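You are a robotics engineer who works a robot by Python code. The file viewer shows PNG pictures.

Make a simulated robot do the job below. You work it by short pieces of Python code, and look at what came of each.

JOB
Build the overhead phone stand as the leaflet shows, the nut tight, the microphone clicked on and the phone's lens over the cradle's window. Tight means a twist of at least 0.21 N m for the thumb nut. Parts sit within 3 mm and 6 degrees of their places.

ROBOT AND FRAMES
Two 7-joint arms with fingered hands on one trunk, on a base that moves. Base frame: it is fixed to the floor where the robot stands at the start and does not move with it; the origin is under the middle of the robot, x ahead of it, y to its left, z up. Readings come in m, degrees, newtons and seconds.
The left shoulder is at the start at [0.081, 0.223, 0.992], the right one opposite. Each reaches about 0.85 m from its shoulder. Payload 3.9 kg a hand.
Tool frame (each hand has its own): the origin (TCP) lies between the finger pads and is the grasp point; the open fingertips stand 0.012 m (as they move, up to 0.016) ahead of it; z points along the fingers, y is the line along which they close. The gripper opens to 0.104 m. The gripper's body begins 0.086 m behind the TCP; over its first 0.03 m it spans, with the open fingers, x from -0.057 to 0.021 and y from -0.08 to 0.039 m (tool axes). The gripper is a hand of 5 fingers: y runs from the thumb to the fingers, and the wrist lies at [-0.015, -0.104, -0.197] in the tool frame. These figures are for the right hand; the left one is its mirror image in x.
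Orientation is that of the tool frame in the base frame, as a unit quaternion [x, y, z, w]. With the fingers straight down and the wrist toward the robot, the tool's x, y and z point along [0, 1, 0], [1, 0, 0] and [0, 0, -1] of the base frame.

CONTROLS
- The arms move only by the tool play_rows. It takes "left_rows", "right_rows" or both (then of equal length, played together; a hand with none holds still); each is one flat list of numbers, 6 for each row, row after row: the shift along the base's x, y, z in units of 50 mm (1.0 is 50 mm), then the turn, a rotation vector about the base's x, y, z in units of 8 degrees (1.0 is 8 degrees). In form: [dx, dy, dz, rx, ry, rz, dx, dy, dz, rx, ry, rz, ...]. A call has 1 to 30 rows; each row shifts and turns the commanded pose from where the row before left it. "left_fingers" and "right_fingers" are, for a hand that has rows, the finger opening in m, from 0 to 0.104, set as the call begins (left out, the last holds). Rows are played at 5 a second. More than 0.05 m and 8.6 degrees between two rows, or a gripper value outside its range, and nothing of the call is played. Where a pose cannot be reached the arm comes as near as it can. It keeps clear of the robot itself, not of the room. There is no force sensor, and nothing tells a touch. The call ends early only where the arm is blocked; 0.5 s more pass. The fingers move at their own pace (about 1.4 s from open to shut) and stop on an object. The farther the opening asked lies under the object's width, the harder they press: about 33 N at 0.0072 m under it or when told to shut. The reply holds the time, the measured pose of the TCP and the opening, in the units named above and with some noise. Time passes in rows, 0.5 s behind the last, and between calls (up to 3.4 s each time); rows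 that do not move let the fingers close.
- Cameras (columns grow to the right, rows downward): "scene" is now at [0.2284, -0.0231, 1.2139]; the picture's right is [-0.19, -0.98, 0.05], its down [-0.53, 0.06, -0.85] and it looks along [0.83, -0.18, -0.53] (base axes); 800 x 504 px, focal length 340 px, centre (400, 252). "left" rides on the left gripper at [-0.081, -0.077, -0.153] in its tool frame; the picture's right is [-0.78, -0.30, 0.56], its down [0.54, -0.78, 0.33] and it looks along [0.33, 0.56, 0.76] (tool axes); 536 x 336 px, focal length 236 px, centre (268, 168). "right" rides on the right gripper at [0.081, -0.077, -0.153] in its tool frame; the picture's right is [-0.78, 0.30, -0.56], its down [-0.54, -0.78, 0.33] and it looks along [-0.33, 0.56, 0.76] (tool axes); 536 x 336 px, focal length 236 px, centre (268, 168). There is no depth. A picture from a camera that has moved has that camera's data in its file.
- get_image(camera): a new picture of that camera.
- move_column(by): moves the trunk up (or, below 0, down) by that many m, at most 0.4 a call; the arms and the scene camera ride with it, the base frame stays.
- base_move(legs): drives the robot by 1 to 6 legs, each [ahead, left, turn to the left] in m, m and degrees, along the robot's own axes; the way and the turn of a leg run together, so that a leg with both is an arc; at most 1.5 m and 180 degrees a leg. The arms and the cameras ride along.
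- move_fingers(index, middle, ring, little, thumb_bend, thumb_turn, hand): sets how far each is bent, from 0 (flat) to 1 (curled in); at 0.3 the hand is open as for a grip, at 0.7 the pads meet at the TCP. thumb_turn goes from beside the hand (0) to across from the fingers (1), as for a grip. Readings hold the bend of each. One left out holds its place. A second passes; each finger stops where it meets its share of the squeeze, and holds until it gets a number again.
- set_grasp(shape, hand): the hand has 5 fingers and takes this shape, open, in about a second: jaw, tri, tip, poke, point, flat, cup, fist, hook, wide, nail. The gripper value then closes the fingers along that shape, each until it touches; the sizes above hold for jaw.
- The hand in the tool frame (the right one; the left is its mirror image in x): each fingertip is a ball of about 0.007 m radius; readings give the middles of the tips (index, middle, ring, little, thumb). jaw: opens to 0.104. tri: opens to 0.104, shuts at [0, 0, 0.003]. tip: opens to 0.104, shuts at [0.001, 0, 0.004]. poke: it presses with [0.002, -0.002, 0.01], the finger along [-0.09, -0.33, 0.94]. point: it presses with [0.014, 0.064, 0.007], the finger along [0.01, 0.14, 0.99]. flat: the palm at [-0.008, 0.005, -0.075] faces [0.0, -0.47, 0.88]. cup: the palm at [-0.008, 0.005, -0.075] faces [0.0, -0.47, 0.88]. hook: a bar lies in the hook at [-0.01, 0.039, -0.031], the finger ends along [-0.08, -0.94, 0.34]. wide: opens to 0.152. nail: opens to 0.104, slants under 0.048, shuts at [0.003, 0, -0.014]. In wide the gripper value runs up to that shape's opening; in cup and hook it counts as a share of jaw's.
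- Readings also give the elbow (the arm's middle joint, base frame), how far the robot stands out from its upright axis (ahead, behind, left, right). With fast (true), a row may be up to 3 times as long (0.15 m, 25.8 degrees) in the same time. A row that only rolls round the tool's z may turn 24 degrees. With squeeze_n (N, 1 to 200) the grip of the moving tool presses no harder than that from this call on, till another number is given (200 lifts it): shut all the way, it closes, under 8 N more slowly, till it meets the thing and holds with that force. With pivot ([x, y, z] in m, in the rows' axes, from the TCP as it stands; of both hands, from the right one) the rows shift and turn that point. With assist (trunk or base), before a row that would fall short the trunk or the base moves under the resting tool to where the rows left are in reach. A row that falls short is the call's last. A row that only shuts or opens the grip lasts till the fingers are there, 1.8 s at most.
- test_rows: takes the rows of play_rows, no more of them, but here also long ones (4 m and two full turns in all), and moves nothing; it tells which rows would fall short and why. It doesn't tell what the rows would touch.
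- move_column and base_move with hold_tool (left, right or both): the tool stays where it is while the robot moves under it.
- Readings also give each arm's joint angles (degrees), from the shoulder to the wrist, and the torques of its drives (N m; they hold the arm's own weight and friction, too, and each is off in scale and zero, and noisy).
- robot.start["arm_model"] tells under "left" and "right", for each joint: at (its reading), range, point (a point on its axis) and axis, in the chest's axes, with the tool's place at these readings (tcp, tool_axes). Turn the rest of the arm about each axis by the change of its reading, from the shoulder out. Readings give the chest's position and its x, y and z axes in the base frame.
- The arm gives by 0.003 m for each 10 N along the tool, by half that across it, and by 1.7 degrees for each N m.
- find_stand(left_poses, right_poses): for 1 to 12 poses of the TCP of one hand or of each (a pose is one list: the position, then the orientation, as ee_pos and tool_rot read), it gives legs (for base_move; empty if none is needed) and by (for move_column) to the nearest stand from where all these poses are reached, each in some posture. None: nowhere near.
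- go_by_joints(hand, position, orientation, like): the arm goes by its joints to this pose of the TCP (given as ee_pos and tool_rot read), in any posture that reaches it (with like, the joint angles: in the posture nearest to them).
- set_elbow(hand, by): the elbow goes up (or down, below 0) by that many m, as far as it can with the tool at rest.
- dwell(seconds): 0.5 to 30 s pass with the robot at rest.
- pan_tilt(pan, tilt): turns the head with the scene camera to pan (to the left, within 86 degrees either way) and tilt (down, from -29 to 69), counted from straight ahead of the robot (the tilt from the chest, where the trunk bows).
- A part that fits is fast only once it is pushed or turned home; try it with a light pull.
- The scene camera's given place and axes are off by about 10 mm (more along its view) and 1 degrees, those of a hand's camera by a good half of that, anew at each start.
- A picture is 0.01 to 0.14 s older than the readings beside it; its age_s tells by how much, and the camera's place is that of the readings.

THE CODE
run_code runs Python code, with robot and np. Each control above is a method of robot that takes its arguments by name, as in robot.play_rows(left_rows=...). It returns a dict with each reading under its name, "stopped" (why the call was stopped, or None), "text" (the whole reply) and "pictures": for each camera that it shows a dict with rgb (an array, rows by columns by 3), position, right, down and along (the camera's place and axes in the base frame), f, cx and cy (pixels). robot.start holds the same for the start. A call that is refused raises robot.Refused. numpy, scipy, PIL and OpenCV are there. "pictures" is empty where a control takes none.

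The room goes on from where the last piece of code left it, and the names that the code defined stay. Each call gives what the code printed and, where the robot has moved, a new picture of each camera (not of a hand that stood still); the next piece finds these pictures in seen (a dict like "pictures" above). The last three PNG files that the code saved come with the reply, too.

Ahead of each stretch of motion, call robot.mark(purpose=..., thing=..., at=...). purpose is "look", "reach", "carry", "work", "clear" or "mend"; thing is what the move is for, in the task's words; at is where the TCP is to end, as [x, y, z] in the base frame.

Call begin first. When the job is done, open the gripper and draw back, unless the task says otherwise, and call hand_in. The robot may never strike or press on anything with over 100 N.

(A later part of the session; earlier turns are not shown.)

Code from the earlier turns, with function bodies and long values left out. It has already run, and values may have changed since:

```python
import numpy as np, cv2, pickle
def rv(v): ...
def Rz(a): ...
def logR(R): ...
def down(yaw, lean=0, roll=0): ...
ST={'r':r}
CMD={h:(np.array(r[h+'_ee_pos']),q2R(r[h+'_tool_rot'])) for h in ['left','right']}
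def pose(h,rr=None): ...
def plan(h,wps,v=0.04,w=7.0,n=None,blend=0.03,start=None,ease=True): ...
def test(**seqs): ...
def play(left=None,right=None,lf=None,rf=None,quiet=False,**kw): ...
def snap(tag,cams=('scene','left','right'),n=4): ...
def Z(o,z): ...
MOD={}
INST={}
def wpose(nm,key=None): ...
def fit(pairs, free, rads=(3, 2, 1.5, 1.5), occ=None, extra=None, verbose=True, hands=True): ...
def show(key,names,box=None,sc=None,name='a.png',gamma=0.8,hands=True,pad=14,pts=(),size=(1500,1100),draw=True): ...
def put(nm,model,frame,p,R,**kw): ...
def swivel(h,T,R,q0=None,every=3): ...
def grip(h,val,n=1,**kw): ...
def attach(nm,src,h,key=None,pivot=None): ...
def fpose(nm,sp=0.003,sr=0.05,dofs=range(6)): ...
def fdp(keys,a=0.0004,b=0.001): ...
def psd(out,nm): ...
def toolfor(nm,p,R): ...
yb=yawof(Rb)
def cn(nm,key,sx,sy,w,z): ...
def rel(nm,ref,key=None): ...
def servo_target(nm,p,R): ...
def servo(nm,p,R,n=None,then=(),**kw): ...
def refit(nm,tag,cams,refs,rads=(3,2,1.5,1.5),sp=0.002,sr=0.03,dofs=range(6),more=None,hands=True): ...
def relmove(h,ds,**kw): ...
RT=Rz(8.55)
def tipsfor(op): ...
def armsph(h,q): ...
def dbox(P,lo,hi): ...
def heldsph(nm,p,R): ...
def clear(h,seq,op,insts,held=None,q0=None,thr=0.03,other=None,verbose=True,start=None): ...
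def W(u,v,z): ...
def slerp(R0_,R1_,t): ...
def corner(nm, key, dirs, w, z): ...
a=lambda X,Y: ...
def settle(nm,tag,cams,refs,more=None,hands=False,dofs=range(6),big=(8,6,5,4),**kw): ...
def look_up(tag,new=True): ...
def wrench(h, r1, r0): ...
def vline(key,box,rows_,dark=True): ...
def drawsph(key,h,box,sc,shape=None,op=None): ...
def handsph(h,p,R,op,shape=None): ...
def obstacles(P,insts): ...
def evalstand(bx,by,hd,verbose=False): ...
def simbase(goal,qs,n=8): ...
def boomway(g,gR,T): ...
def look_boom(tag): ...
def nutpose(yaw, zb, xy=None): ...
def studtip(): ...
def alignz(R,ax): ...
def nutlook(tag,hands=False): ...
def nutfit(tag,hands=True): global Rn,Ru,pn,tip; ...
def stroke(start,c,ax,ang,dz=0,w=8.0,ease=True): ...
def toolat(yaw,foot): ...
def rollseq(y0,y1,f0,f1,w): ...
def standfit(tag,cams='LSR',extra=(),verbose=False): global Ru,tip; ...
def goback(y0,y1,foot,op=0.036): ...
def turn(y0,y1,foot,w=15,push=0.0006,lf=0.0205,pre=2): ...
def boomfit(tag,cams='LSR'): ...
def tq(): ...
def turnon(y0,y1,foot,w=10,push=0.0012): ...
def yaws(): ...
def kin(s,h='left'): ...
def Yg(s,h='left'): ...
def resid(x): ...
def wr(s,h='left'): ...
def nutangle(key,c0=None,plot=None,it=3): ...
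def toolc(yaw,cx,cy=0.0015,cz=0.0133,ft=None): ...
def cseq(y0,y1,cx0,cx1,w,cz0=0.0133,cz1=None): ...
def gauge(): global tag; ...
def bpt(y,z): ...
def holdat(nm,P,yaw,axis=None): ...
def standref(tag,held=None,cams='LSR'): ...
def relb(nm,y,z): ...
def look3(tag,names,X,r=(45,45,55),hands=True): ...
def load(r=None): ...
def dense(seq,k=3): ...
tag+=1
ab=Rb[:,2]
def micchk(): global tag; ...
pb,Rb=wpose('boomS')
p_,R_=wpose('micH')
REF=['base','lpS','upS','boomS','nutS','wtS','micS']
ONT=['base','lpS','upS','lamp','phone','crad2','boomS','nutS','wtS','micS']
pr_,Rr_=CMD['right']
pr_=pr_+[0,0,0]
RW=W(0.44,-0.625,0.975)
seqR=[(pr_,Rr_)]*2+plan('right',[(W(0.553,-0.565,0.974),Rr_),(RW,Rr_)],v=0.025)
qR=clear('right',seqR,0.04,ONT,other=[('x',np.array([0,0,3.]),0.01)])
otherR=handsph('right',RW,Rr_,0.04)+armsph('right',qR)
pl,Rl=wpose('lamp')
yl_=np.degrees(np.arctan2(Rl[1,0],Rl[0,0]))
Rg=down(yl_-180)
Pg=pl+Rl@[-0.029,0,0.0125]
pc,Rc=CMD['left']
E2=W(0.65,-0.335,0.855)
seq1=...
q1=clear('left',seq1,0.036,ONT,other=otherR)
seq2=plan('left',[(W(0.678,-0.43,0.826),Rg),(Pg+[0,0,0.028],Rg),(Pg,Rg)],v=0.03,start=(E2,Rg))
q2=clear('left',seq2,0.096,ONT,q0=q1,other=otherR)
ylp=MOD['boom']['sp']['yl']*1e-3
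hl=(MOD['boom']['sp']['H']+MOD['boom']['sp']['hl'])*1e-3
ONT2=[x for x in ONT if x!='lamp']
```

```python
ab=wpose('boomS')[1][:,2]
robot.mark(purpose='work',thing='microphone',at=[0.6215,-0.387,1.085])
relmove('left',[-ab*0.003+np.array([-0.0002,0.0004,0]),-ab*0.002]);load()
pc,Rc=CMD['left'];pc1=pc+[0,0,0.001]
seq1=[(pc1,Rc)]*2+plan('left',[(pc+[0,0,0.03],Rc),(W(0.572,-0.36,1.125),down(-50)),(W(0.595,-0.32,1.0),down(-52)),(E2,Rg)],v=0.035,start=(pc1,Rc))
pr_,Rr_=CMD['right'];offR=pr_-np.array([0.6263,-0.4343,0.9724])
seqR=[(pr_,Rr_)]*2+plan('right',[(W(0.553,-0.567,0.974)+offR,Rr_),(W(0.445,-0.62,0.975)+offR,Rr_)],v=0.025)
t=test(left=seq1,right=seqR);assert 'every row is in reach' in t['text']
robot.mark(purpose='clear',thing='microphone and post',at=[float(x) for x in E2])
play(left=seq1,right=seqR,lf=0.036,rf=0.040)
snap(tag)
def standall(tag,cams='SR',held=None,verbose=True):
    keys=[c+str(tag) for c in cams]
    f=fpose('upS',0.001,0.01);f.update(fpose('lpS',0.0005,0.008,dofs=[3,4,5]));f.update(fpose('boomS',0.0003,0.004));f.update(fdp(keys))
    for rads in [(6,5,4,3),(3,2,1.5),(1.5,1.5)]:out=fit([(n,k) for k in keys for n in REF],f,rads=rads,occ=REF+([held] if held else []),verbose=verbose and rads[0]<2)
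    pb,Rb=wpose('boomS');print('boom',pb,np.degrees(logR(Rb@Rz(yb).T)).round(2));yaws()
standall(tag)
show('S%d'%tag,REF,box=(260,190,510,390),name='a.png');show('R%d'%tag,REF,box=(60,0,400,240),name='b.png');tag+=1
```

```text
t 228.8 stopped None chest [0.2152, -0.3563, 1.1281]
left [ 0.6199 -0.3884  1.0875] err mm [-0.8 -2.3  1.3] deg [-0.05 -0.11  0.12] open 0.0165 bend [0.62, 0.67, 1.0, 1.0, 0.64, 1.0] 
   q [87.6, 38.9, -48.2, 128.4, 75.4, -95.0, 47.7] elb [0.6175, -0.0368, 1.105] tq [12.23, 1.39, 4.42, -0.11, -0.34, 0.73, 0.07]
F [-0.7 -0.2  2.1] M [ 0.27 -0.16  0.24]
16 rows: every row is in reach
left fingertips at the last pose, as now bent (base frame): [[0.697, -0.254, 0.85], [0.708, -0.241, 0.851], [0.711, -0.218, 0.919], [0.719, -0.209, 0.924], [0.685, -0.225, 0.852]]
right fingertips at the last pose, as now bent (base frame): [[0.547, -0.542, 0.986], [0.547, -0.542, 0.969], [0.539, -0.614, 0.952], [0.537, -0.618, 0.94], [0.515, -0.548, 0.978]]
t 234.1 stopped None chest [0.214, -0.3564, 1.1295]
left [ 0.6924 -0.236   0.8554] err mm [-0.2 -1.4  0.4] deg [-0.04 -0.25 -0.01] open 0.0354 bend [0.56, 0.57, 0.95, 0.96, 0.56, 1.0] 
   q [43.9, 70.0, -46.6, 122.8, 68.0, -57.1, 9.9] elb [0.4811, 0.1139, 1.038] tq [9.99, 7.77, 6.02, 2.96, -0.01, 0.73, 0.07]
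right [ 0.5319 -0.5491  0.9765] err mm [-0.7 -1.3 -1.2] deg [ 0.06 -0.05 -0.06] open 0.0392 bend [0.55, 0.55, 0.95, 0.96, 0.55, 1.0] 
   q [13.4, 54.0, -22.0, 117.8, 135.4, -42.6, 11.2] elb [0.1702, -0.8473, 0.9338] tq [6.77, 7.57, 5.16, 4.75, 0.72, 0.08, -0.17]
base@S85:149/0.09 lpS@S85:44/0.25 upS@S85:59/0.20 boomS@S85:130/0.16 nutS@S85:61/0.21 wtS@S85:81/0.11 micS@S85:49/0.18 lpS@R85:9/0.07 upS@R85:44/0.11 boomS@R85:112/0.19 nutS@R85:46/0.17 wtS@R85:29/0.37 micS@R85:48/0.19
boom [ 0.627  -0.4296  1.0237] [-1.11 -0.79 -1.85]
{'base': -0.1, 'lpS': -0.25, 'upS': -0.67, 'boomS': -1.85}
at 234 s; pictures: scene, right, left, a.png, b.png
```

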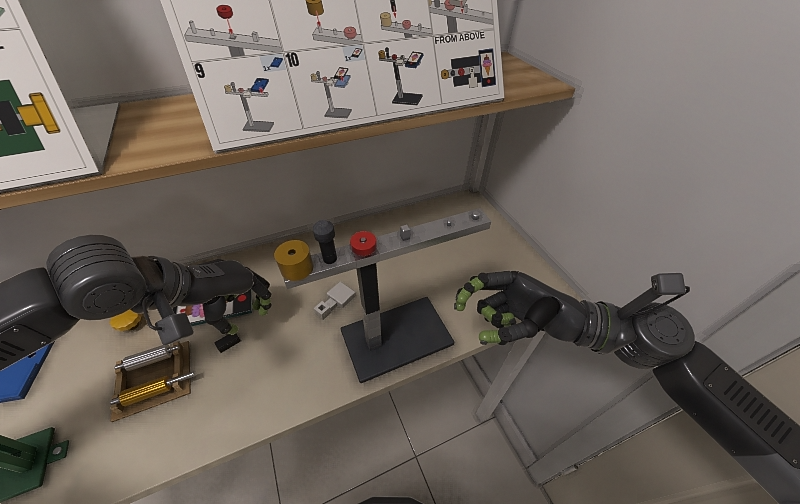

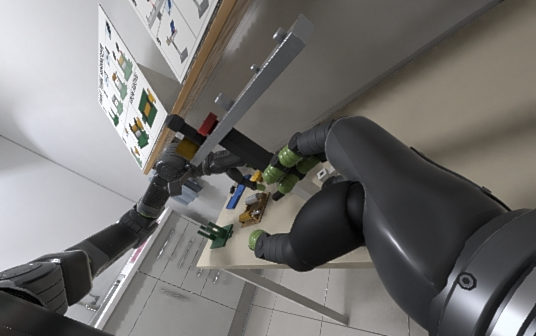

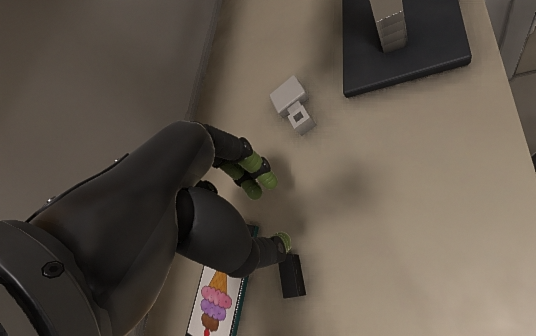

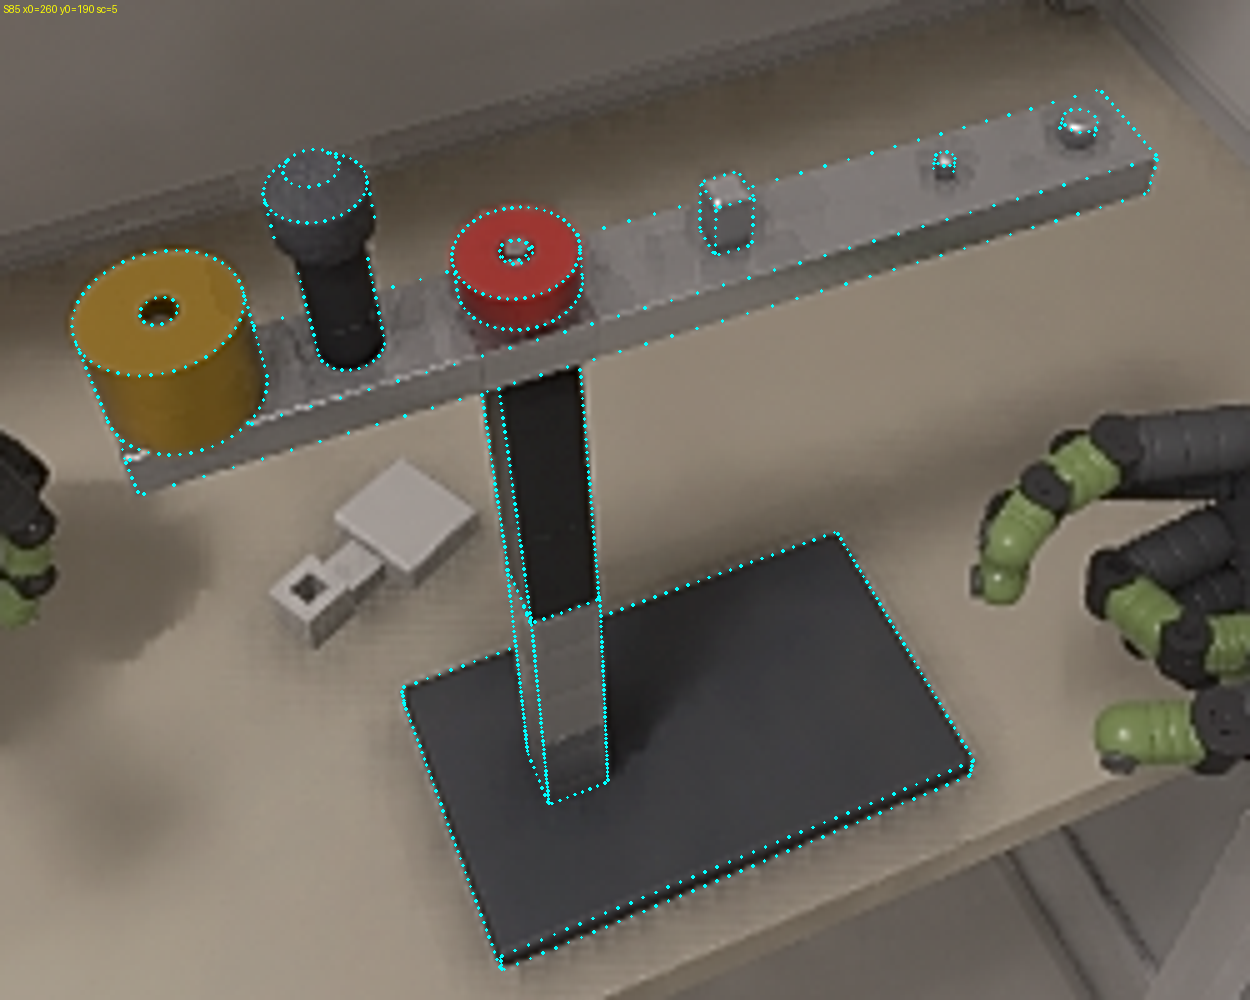

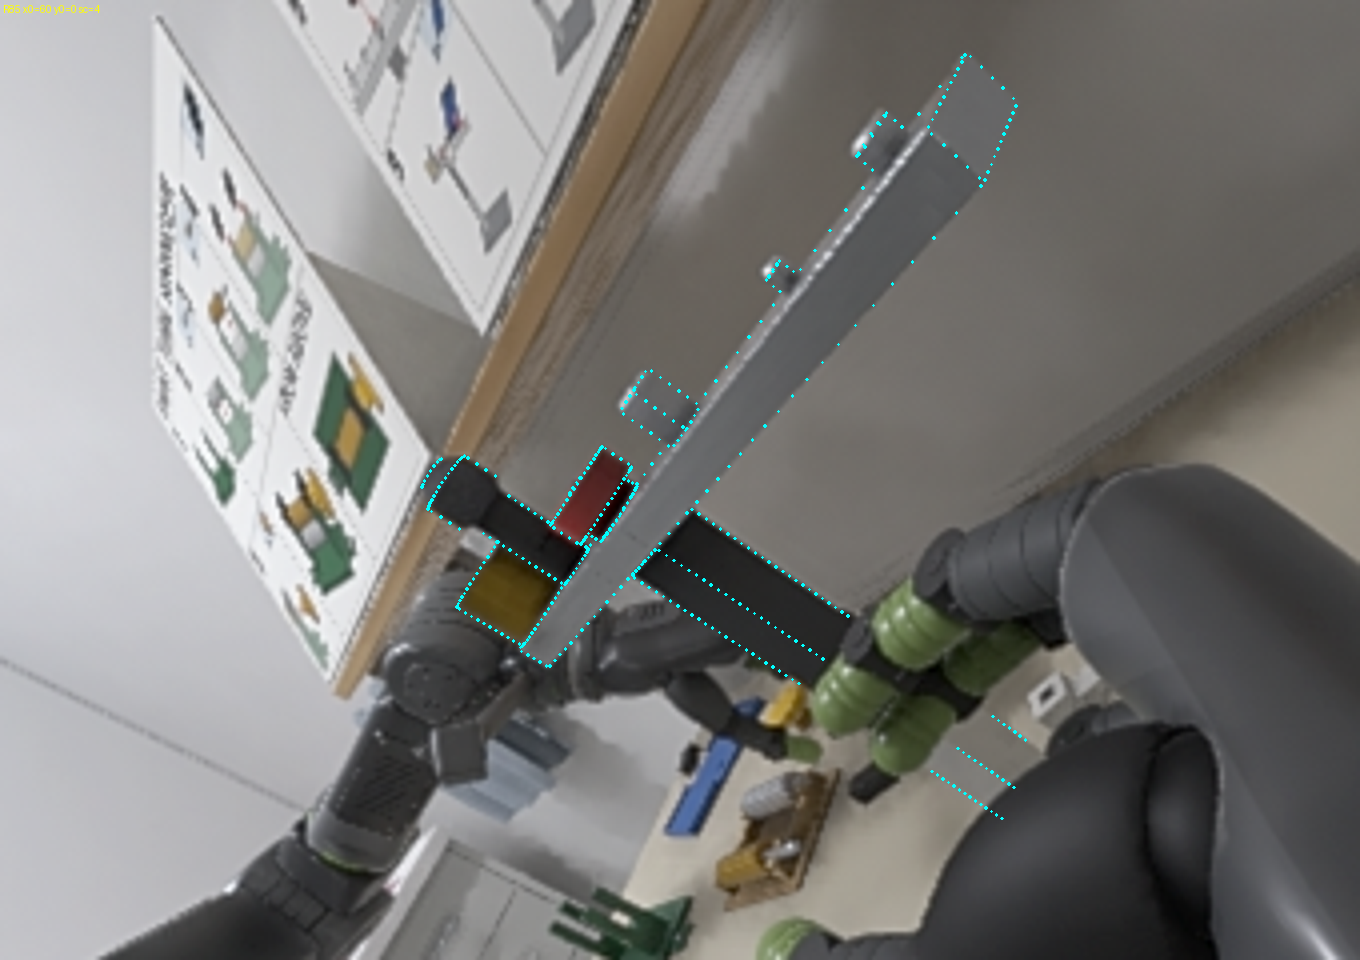

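```python
Pg=pl+Rl@[-0.029,0,0.0135]
seq2=plan('left',[(W(0.672,-0.385,0.822),Rg),(Pg+[0,0,0.0245],Rg)],v=0.03)
q2=clear('left',dense([CMD['left']]+seq2),0.098,ONT);t=test(left=seq2);assert 'every row is in reach' in t['text']
robot.mark(purpose='reach',thing='lamp',at=[float(x) for x in Pg])
play(left=seq2,lf=0.098)
snap(tag)
put('lamp2','lamp','table',INST['lamp']['p'].copy(),INST['lamp']['R'].copy());INST['lamp2']['pivot']=np.array([-0.029,0,0.008])
settle('lamp2',tag,'L',['base'],hands=True,dofs=[0,1,5],big=(5,4));print(wpose('lamp2'),pl)
ph,Rh=pose('left');p_,R_=wpose('lamp2');print('lamp centre in tool',Rh.T@(p_+R_@[-0.029,0,0.0135]-ph),np.degrees(logR(R_@Rl.T)),ST['r']['left_fingertips'])
show('L%d'%tag,['lamp2'],box=(190,110,390,300),name='a.png');tag+=1
```

```text
left 21 rows; joint margin (np.float64(22.0), np.int64(4), 0) end q [ 53.  40. -55. 106.  52. -66.  16.] elb [ 0.56 -0.01  0.96] 
   {'boomS/cam': '8@15', 'lamp/tip': '12@16', 'boomS/wrist': '13@20', 'lamp/ttip': '14@20', 'wtS/wrist': '18@20', 'wtS/cam': '22@14', 'boomS/fore': '23@20', 'table/ttip': '27@20', 'table/tip': '27@20', 'lamp/fing': '28@16', 'wtS/fore': '28@20', 'micS/cam': '30@20'}
7 rows: every row is in reach
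left fingertips at the last pose, as now bent (base frame): [[0.746, -0.402, 0.813], [0.759, -0.391, 0.813], [0.754, -0.357, 0.872], [0.762, -0.349, 0.879], [0.722, -0.356, 0.814]]
t 235.8 stopped None chest [0.215, -0.3573, 1.1283]
left [ 0.7388 -0.3768  0.817 ] err mm [ 1.4 -0.7 -1.7] deg [ 0.07  0.14 -0.15] open 0.0946 bend [0.33, 0.33, 0.95, 0.96, 0.35, 0.98] 
   q [53.3, 40.7, -55.5, 105.7, 52.1, -66.1, 15.9] elb [0.5614, -0.0125, 0.9627] tq [14.58, 3.02, 5.75, 4.2, -0.2, 0.77, 0.13]
lamp2@L86:114/0.22 base@L86:99/0.22
lamp2 d [-0.22  0.15 -0.14] sd [0.2  0.17 0.25]
total change mm [0.41 1.69 0.  ] deg [ 0.    0.   -0.44]
(array([ 0.7207, -0.351 ,  0.7807]), array([[-0.5904, -0.8071,  0.    ],
       [ 0.8071, -0.5904,  0.    ],
       [ 0.    ,  0.    ,  1.    ]])) [ 0.7201 -0.3528  0.7807]
lamp centre in tool [ 0.0006 -0.0024  0.0228] [ 0.     0.    -0.437] [[-0.008, 0.0522, 0.0047], [0.0081, 0.054, 0.0042], [0.0241, -0.0071, -0.0553], [0.0359, -0.009, -0.0612], [-0.0003, -0.0567, 0.0022]]
at 236 s; pictures: scene, left, a.png
```

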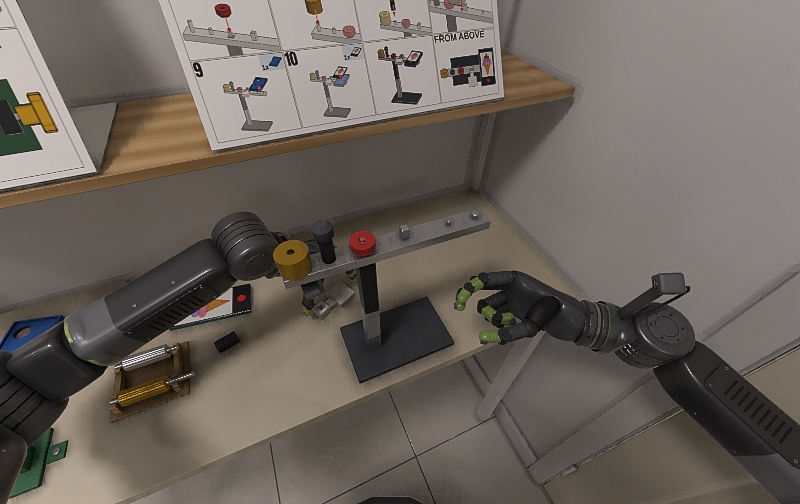

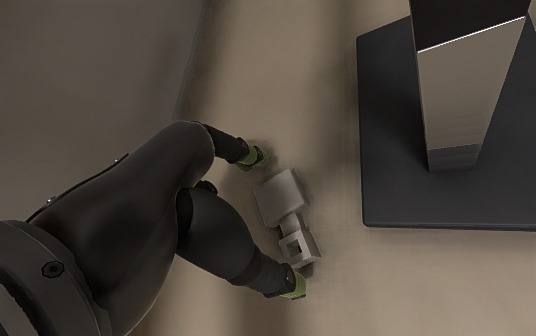

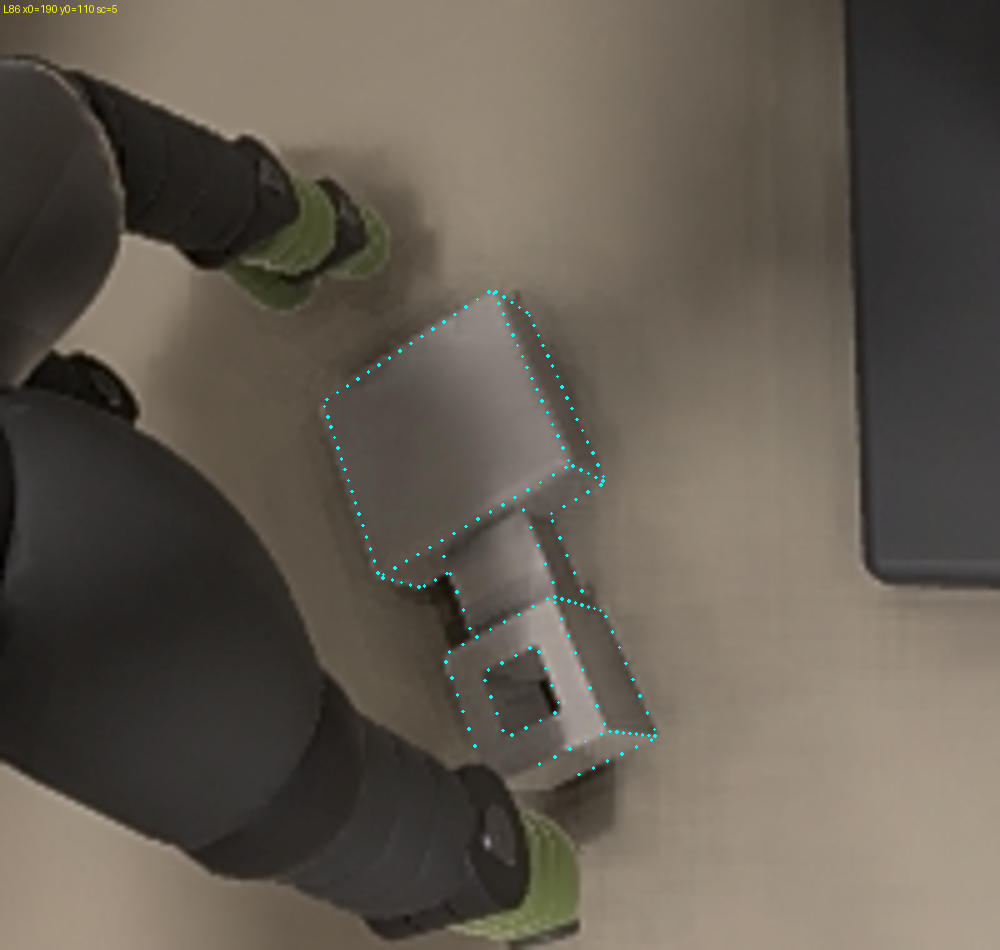

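```python
p_,R_=wpose('lamp2');yl2=np.degrees(np.arctan2(R_[1,0],R_[0,0]));Rg=down(yl2-180)
Pg=p_+R_@[-0.029,0,0.0145]-Rg@[0,-0.0012,0]
off=0.6*(CMD['left'][0]-pose('left')[0])
robot.mark(purpose='reach',thing='lamp',at=[float(x) for x in Pg])
play(left=plan('left',[(Pg+off,Rg)],n=3))
grip('left',0.0725)
snap(tag,('left','scene'))
attach('lampH','lamp2','left',pivot=[-0.029,0,0.008])
settle('lampH',tag,'L',['base'],hands=True,big=(5,4))
print(INST['lampH'],wpose('lampH'));print(ST['r']['left_fingertips']);load()
show('L%d'%tag,['lampH'],box=(190,110,390,300),name='a.png');tag+=1
```

```text
t 236.8 stopped None chest [0.215, -0.3571, 1.1283]
left [ 0.7376 -0.3767  0.7954] err mm [-0.1 -1.7 -0.8] deg [ 0.22  0.07 -0.08] open 0.0946 bend [0.33, 0.33, 0.95, 0.96, 0.35, 0.98] 
   q [51.2, 40.3, -56.4, 104.1, 50.8, -63.4, 14.7] elb [0.5582, -0.0176, 0.9549] tq [13.74, 4.27, 5.71, 5.06, -0.2, 0.88, 0.14]
t 238.1 stopped None chest [0.215, -0.3571, 1.1283]
left [ 0.7376 -0.3765  0.7956] err mm [-0.1 -1.5 -0.6] deg [ 0.22  0.07 -0.08] open 0.0773 bend [0.41, 0.41, 0.99, 1.0, 0.42, 0.99] 
   q [51.2, 40.4, -56.3, 104.1, 50.8, -63.4, 14.7] elb [0.5573, -0.0124, 0.9529] tq [14.22, 3.74, 5.75, 4.65, -0.07, 0.8, 0.1]
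lampH@L87:91/0.26 base@L87:94/0.21
lampH d [-0.26 -0.76  0.27  0.03 -0.01 -0.  ] sd [0.39 0.45 0.83 0.52 0.62 0.29]
total change mm [-0.98 -1.09 -3.75] deg [ 0.95  1.6  -0.49]
{'model': 'lamp', 'frame': 'left', 'p': array([ 0.0003, -0.0317,  0.0108]), 'R': array([[-0.0099, -0.9996, -0.0267],
       [-0.9999,  0.0096,  0.0129],
       [-0.0126,  0.0268, -0.9996]]), 'pivot': array([-0.029,  0.   ,  0.008])} (array([ 0.7192, -0.3506,  0.7849]), array([[-0.5973, -0.8019, -0.0127],
       [ 0.8019, -0.5967, -0.0299],
       [ 0.0164, -0.0281,  0.9995]]))
[[-0.0092, 0.0447, 0.0041], [0.0101, 0.0444, 0.0041], [0.0246, -0.0073, -0.0603], [0.0362, -0.0071, -0.0677], [-0.0001, -0.0451, 0.0038]]
F [-0.4  0.3 -0.2] M [-0.08 -0.11  0.03]
at 238 s; pictures: scene, left, a.png
```

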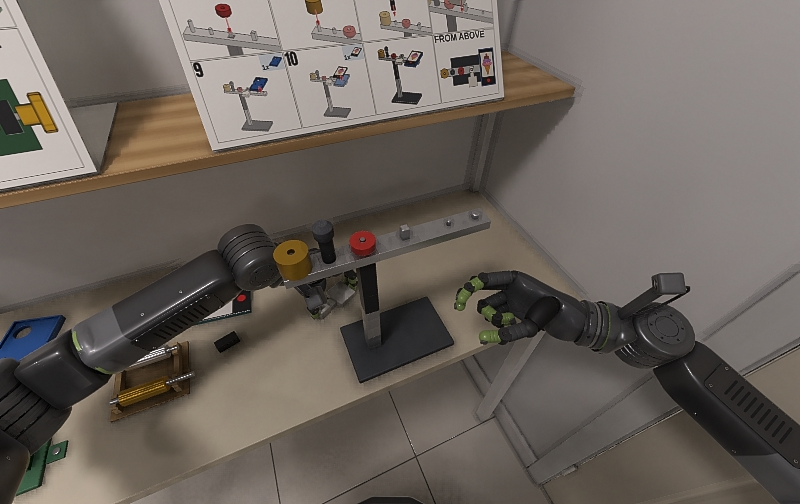

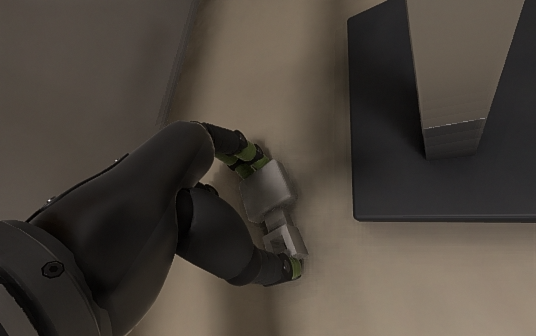

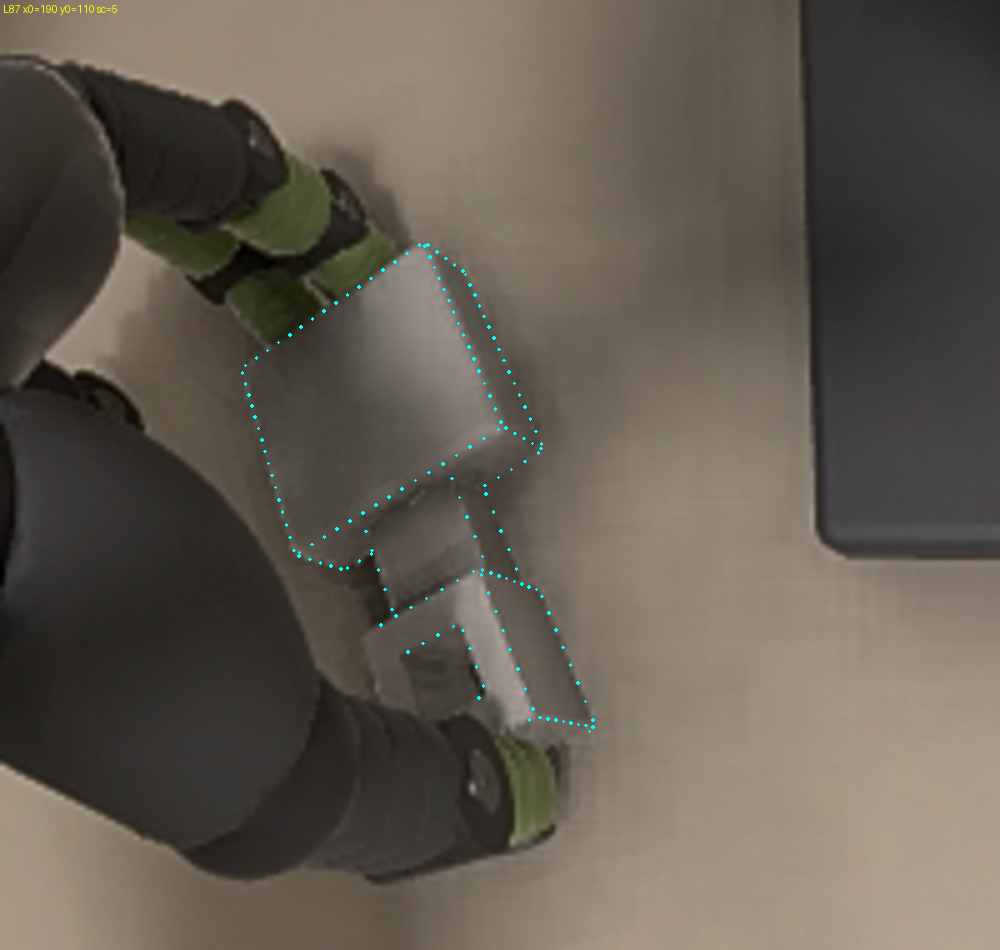

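```python
ONT=['base','lpS','upS','phone','crad2','boomS','nutS','wtS','micS']
pb,Rb=wpose('boomS');pc,Rc=CMD['left']
Hs=INST['lampH'];Hs['p'][2]=0.0125
T,RT_=toolfor('lampH',bpt(ylp,hl+0.008),Rb);print(T@RT)
wps=[(pc+[0,0,0.02],Rc),(W(0.685,-0.41,0.818),Rc),(W(0.655,-0.325,0.855),down(-58)),(W(0.58,-0.305,1.0),down(-75)),(W(0.51,-0.34,1.13),down(-105)),(W(0.49,-0.50,1.135),down(-150)),(T+[0,0,0.028],RT_),(T,RT_)]
seq=plan('left',wps,v=0.032);q=clear('left',dense([CMD['left']]+seq,2),0.077,ONT,held='lampH');t=test(left=seq)
assert 'every row is in reach' in t['text']
robot.mark(purpose='carry',thing='lamp',at=[float(x) for x in T])
play(left=seq);load()
snap(tag);standall(tag,'LSR','lampH')
settle('lampH',tag,'LSR',REF,big=(8,6,5,4),hands=True);relb('lampH',ylp,hl)
look3(tag,['boomS','lampH','nutS'],bpt(ylp,0.035)+[-0.02,0,0],r=(60,60,85));tag+=1
```

```text
[ 0.5223 -0.5704  1.0765]
left 56 rows; joint margin (np.float64(-6.0), np.int64(6), 53) end q [  91.    2.  -53.   69.  115. -120.  -74.] elb [ 0.63 -0.25  1.12] 
   {'table/held': '10@0', 'boomS/held': '10@55', 'boomS/ttip': '11@55', 'boomS/cam': '11@3', 'table/ttip': '12@0', 'table/tip': '12@0', 'shelf/upper': '17@41', 'boomS/wrist': '18@1', 'shelf/wrist': '18@13', 'leaf/upper': '22@41', 'wtS/wrist': '24@1', 'wtS/cam': '25@3', 'table/fing': '27@0', 'boomS/fore': '28@1', 'shelf/fore': '28@13', 'leaf/wrist': '29@15', 'micS/ttip': '30@46'}
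28 rows: every row is in reach
left fingertips at the last pose, as now bent (base frame): [[0.557, -0.483, 1.071], [0.558, -0.501, 1.071], [0.611, -0.512, 1.136], [0.613, -0.523, 1.142], [0.646, -0.483, 1.071]]
t 244.9 stopped None chest [0.2136, -0.3592, 1.1305]
left [ 0.6021 -0.488   1.0752] err mm [ 0.8 -1.6 -1.3] deg [-0.08 -0.04 -0.2 ] open 0.0761 bend [0.42, 0.42, 1.0, 1.0, 0.41, 0.99] 
   q [102.0, 8.2, -73.8, 69.9, 130.4, -108.0, -82.5] elb [0.6325, -0.2141, 1.1753] tq [18.0, 1.75, 5.78, 1.3, 0.86, 0.2, 0.13]
F [ 0.8 -1.  -0.9] M [ 0.17  0.18 -0.12]
base@L88:86/0.15 lpS@L88:36/0.11 upS@L88:23/0.26 boomS@L88:74/0.21 nutS@L88:72/0.46 wtS@L88:81/0.46 micS@L88:48/0.41 base@S88:150/0.10 lpS@S88:49/0.22 upS@S88:60/0.20 boomS@S88:55/0.23 nutS@S88:61/0.22 wtS@S88:79/0.15 micS@S88:55/0.20 lpS@R88:8/0.15 upS@R88:57/0.14 boomS@R88:103/0.21 nutS@R88:46/0.29 wtS@R88:23/0.29 micS@R88:32/0.35
boom [ 0.6265 -0.4297  1.0242] [-1.17 -0.59 -2.04]
{'base': -0.1, 'lpS': -0.28, 'upS': -0.77, 'boomS': -2.04}
lampH@L88:127/0.31 base@L88:86/0.16 lpS@L88:36/0.11 upS@L88:16/0.28 boomS@L88:73/0.22 nutS@L88:72/0.45 wtS@L88:81/0.43 micS@L88:49/0.41 lampH@S88:77/0.27 base@S88:150/0.10 lpS@S88:47/0.23 upS@S88:68/0.20 boomS@S88:52/0.21 nutS@S88:61/0.22 wtS@S88:79/0.16 micS@S88:55/0.20 lampH@R88:82/0.33 lpS@R88:8/0.13 upS@R88:57/0.14 boomS@R88:102/0.21 nutS@R88:46/0.27 wtS@R88:23/0.29 micS@R88:32/0.35
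lampH d [-0.01  0.    0.05 -0.08 -0.05  0.01] sd [0.12 0.12 0.13 0.21 0.33 0.19]
total change mm [-1.91 -0.6   0.78] deg [-1.37  0.18  0.42]
lampH offset in boom axes [1.47 0.01 4.7 ] tilt [1.15 0.22] yaw -0.39 in tool [-0.0013 -0.0321  0.014 ]
at 245 s; pictures: scene, left, a.png, b.png, c.png
```

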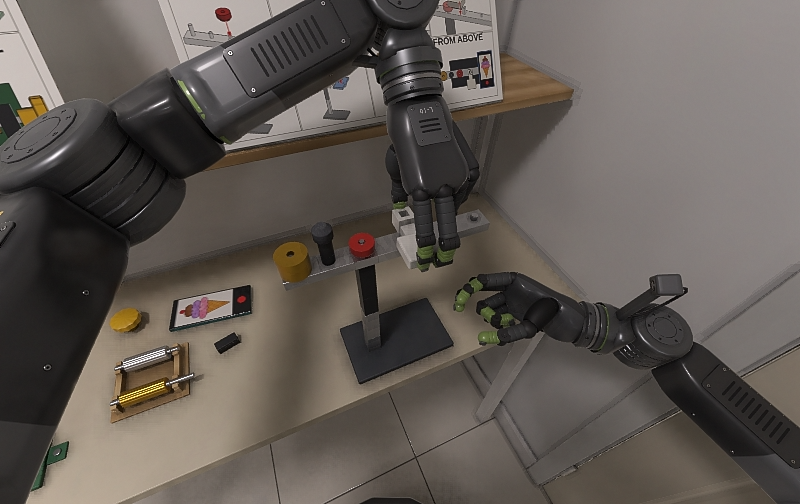

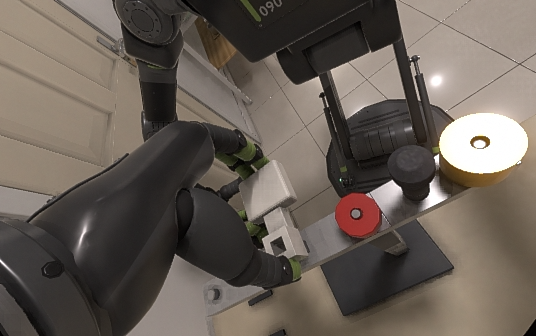

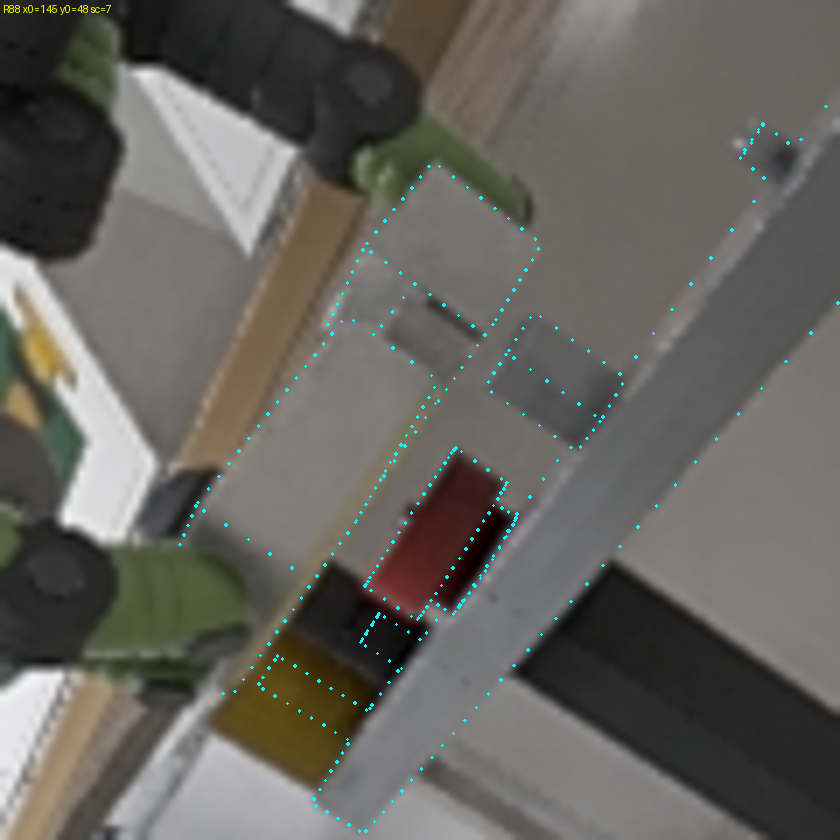

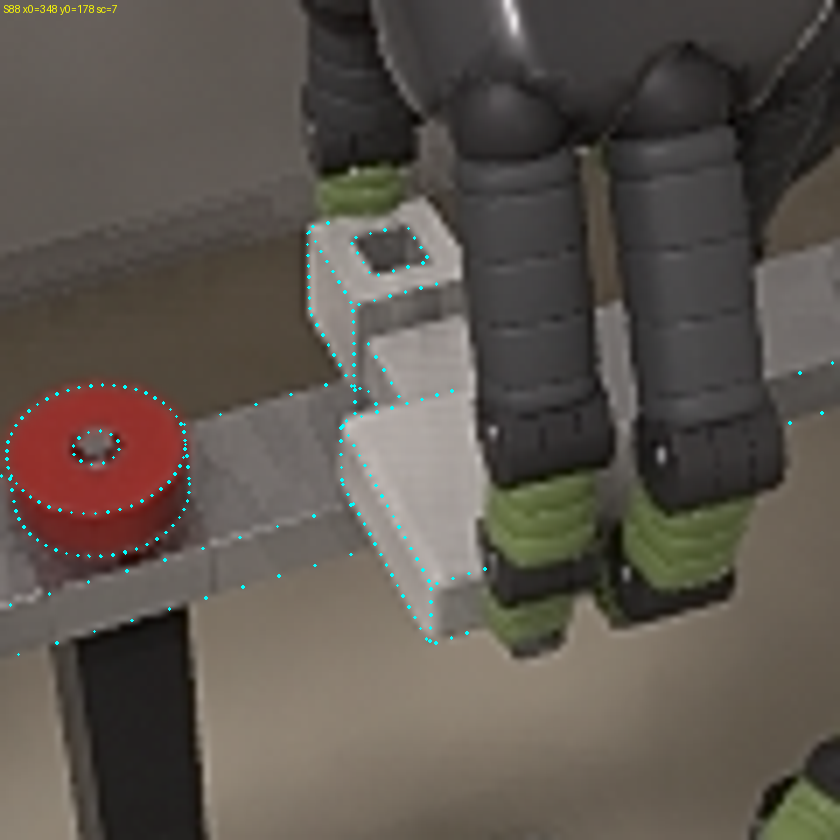

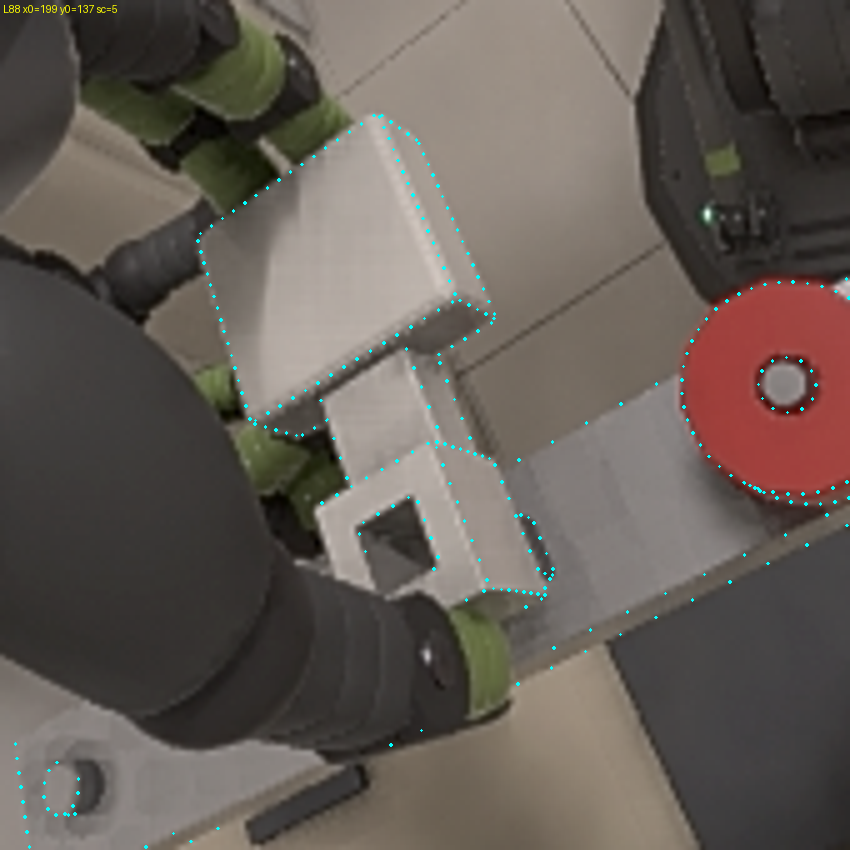

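```python
import copy,io,contextlib
keepI=copy.deepcopy({k:INST[k] for k in REF+['lampH']});sp0=dict(MOD['boom']['sp']);res_=[]
names=['yl','sl','hl','ya','da','yb','db','hp']
for tg,refs in [(65,REF[:5]),(73,REF[:5]),(74,REF[:5]),(79,REF[:6]),(85,REF)]:
    R_old=REF;REF=refs
    with contextlib.redirect_stdout(io.StringIO()):
        standall(tg,'LSR' if tg!=85 else 'SR');standall(tg,'LSR' if tg!=85 else 'SR')
    keys=[c+str(tg) for c in ('LSR' if tg!=85 else 'SR')]
    f={('sp','boom',k):0.8 for k in names};f.update(fpose('boomS',0.0003,0.003));f.update(fdp(keys))
    fit([(n,k) for k in keys for n in refs],f,rads=(2.5,2,1.5,1.5),verbose=False)
    res_.append([MOD['boom']['sp'][k] for k in names]);print(tg,np.round(res_[-1],2));MOD['boom']['sp'].update(sp0);REF=R_old
    for k,v in keepI.items():INST[k]=copy.deepcopy(v)
print(names,[round(float(sp0[k]),2) for k in names],np.median(res_,0).round(2))
```

```text
65 [ -54.72   10.24   17.22 -116.95    2.56 -158.77    9.53    6.26]
73 [ -54.96   10.38   16.85 -116.51    3.13 -155.35    5.89    6.  ]
74 [ -54.86   10.35   16.84 -116.34    3.01 -158.83    9.39    6.02]
79 [ -54.8    10.37   17.1  -116.56    3.02 -158.97    9.31    6.22]
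85 [ -54.72   10.29   16.72 -117.03    3.48 -159.77    7.58    6.08]
['yl', 'sl', 'hl', 'ya', 'da', 'yb', 'db', 'hp'] [-54.81, 10.54, 17.38, -117.41, 5.35, -158.3, 9.36, 6.05] [ -54.8    10.35   16.85 -116.56    3.02 -158.83    9.31    6.08]
at 245 s; pictures: none, as the robot has not moved
```

```python
MOD['boom']['sp'].update({'sl':10.35,'hl':17.0});hl=0.03075
pb,Rb=wpose('boomS');ab=Rb[:,2]
robot.mark(purpose='carry',thing='lamp',at=[0.6005,-0.488,1.065])
servo('lampH',bpt(ylp,hl+0.003),Rb,n=2,then=[-ab*0.001,-ab*0.002,-ab*0.002,-ab*0.003])
def chk(nm,y,z,r=(60,60,85),X=None,names=None):
    global tag
    load();snap(tag)
    with contextlib.redirect_stdout(io.StringIO()):
        standall(tag,'LSR',nm);settle(nm,tag,'LSR',REF,big=(6,5,4),hands=True)
    relb(nm,y,z);pb,Rb=wpose('boomS');print('boom',pb,np.degrees(logR(Rb@Rz(yb).T)).round(2))
    look3(tag,names or ['boomS',nm],bpt(y,z) if X is None else X,r=r);tag+=1
chk('lampH',ylp,0.01375,X=bpt(ylp,0.025)+[-0.02,0,0])
```

```text
t 246.6 stopped None chest [0.2142, -0.3577, 1.1298]
left [ 0.6004 -0.4874  1.0644] err mm [ 0.7 -0.3 -1.4] deg [ 0.04 -0.12 -0.13] open 0.0767 bend [0.41, 0.42, 1.0, 1.0, 0.41, 0.99] 
   q [103.8, 9.0, -78.4, 71.6, 131.9, -104.7, -83.6] elb [0.6302, -0.2078, 1.184] tq [17.17, 1.68, 5.65, 0.86, 0.73, 0.27, 0.04]
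F [ 0.3 -0.4  0.4] M [ 0.18  0.11 -0.05]
lampH offset in boom axes [ 0.2   0.25 11.83] tilt [-1.05 -1.95] yaw -0.31 in tool [ 0.0002 -0.0321  0.0142]
boom [ 0.6264 -0.4301  1.0242] [-1.07 -0.65 -2.03]
at 247 s; pictures: scene, left, a.png, b.png, c.png
```

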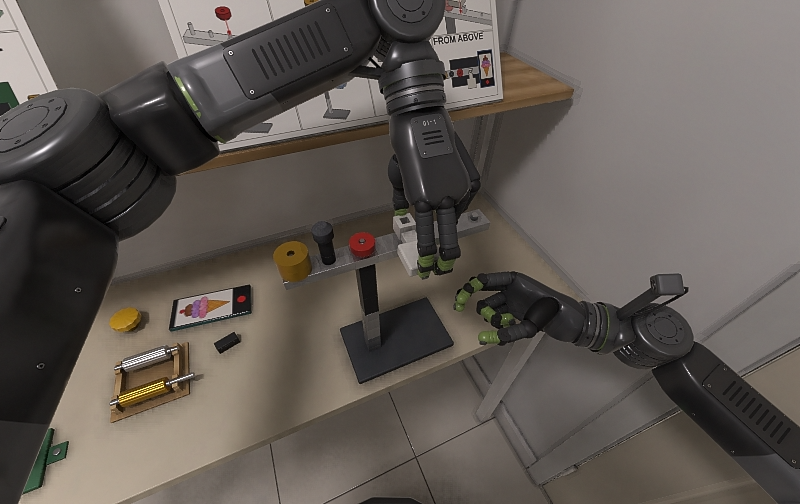

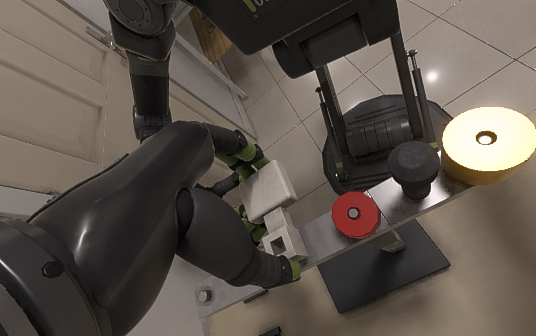

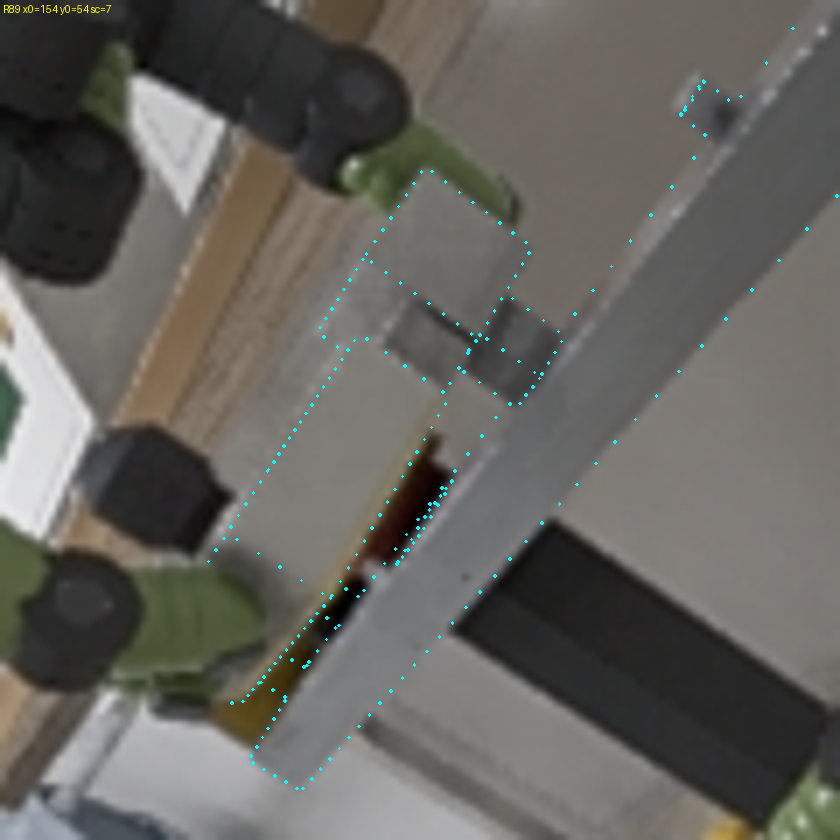

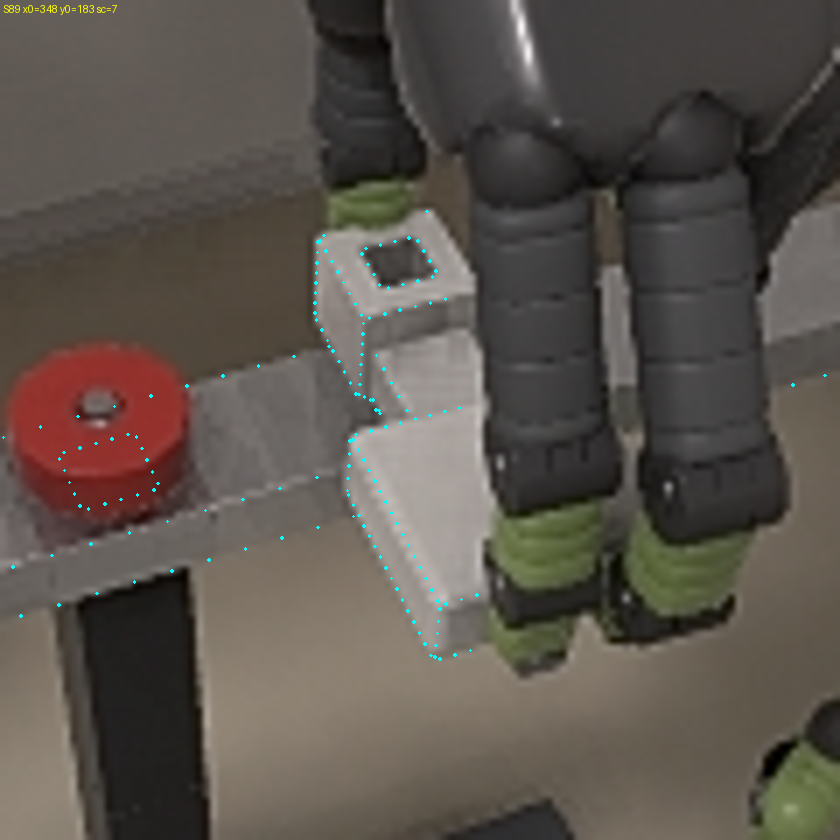

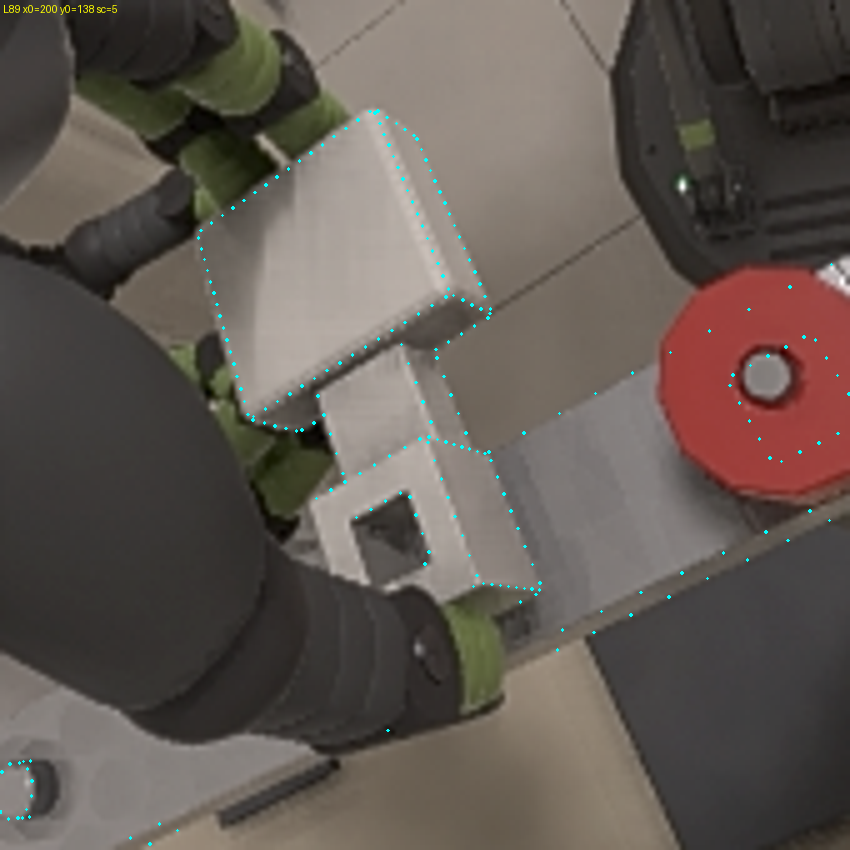

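```python
pb,Rb=wpose('boomS');ab=Rb[:,2];p_,R_=wpose('lampH')
Rt=rv(0.75*logR(Rb@R_.T))@R_
robot.mark(purpose='carry',thing='lamp',at=[0.6005,-0.488,1.052])
servo('lampH',bpt(ylp,0.01375+0.009),Rt,n=1,then=[-ab*0.0035,-ab*0.003,-ab*0.002,-ab*0.001])
chk('lampH',ylp,0.01375,X=bpt(ylp,0.02)+[-0.02,0,0],names=['boomS','lampH','nutS'])
```

```text
t 248.2 stopped None chest [0.214, -0.3577, 1.1298]
left [ 0.6004 -0.4896  1.0534] err mm [ 0.5 -2.2 -0.5] deg [-0.32 -0.11  0.16] open 0.0754 bend [0.42, 0.42, 1.0, 1.0, 0.41, 0.99] 
   q [101.9, 10.4, -78.0, 73.7, 131.0, -102.6, -84.0] elb [0.6335, -0.2012, 1.1723] tq [16.76, 0.63, 5.2, 0.78, 0.65, 0.14, 0.04]
F [-0.4  0.8  1.4] M [-0.17 -0.02  0.14]
lampH offset in boom axes [-0.12  0.55  0.64] tilt [ 0.43 -1.42] yaw 0.22 in tool [-0.002  -0.0321  0.0142]
boom [ 0.6261 -0.4303  1.0239] [-0.98 -0.79 -1.97]
at 248 s; pictures: scene, left, a.png, b.png, c.png
```

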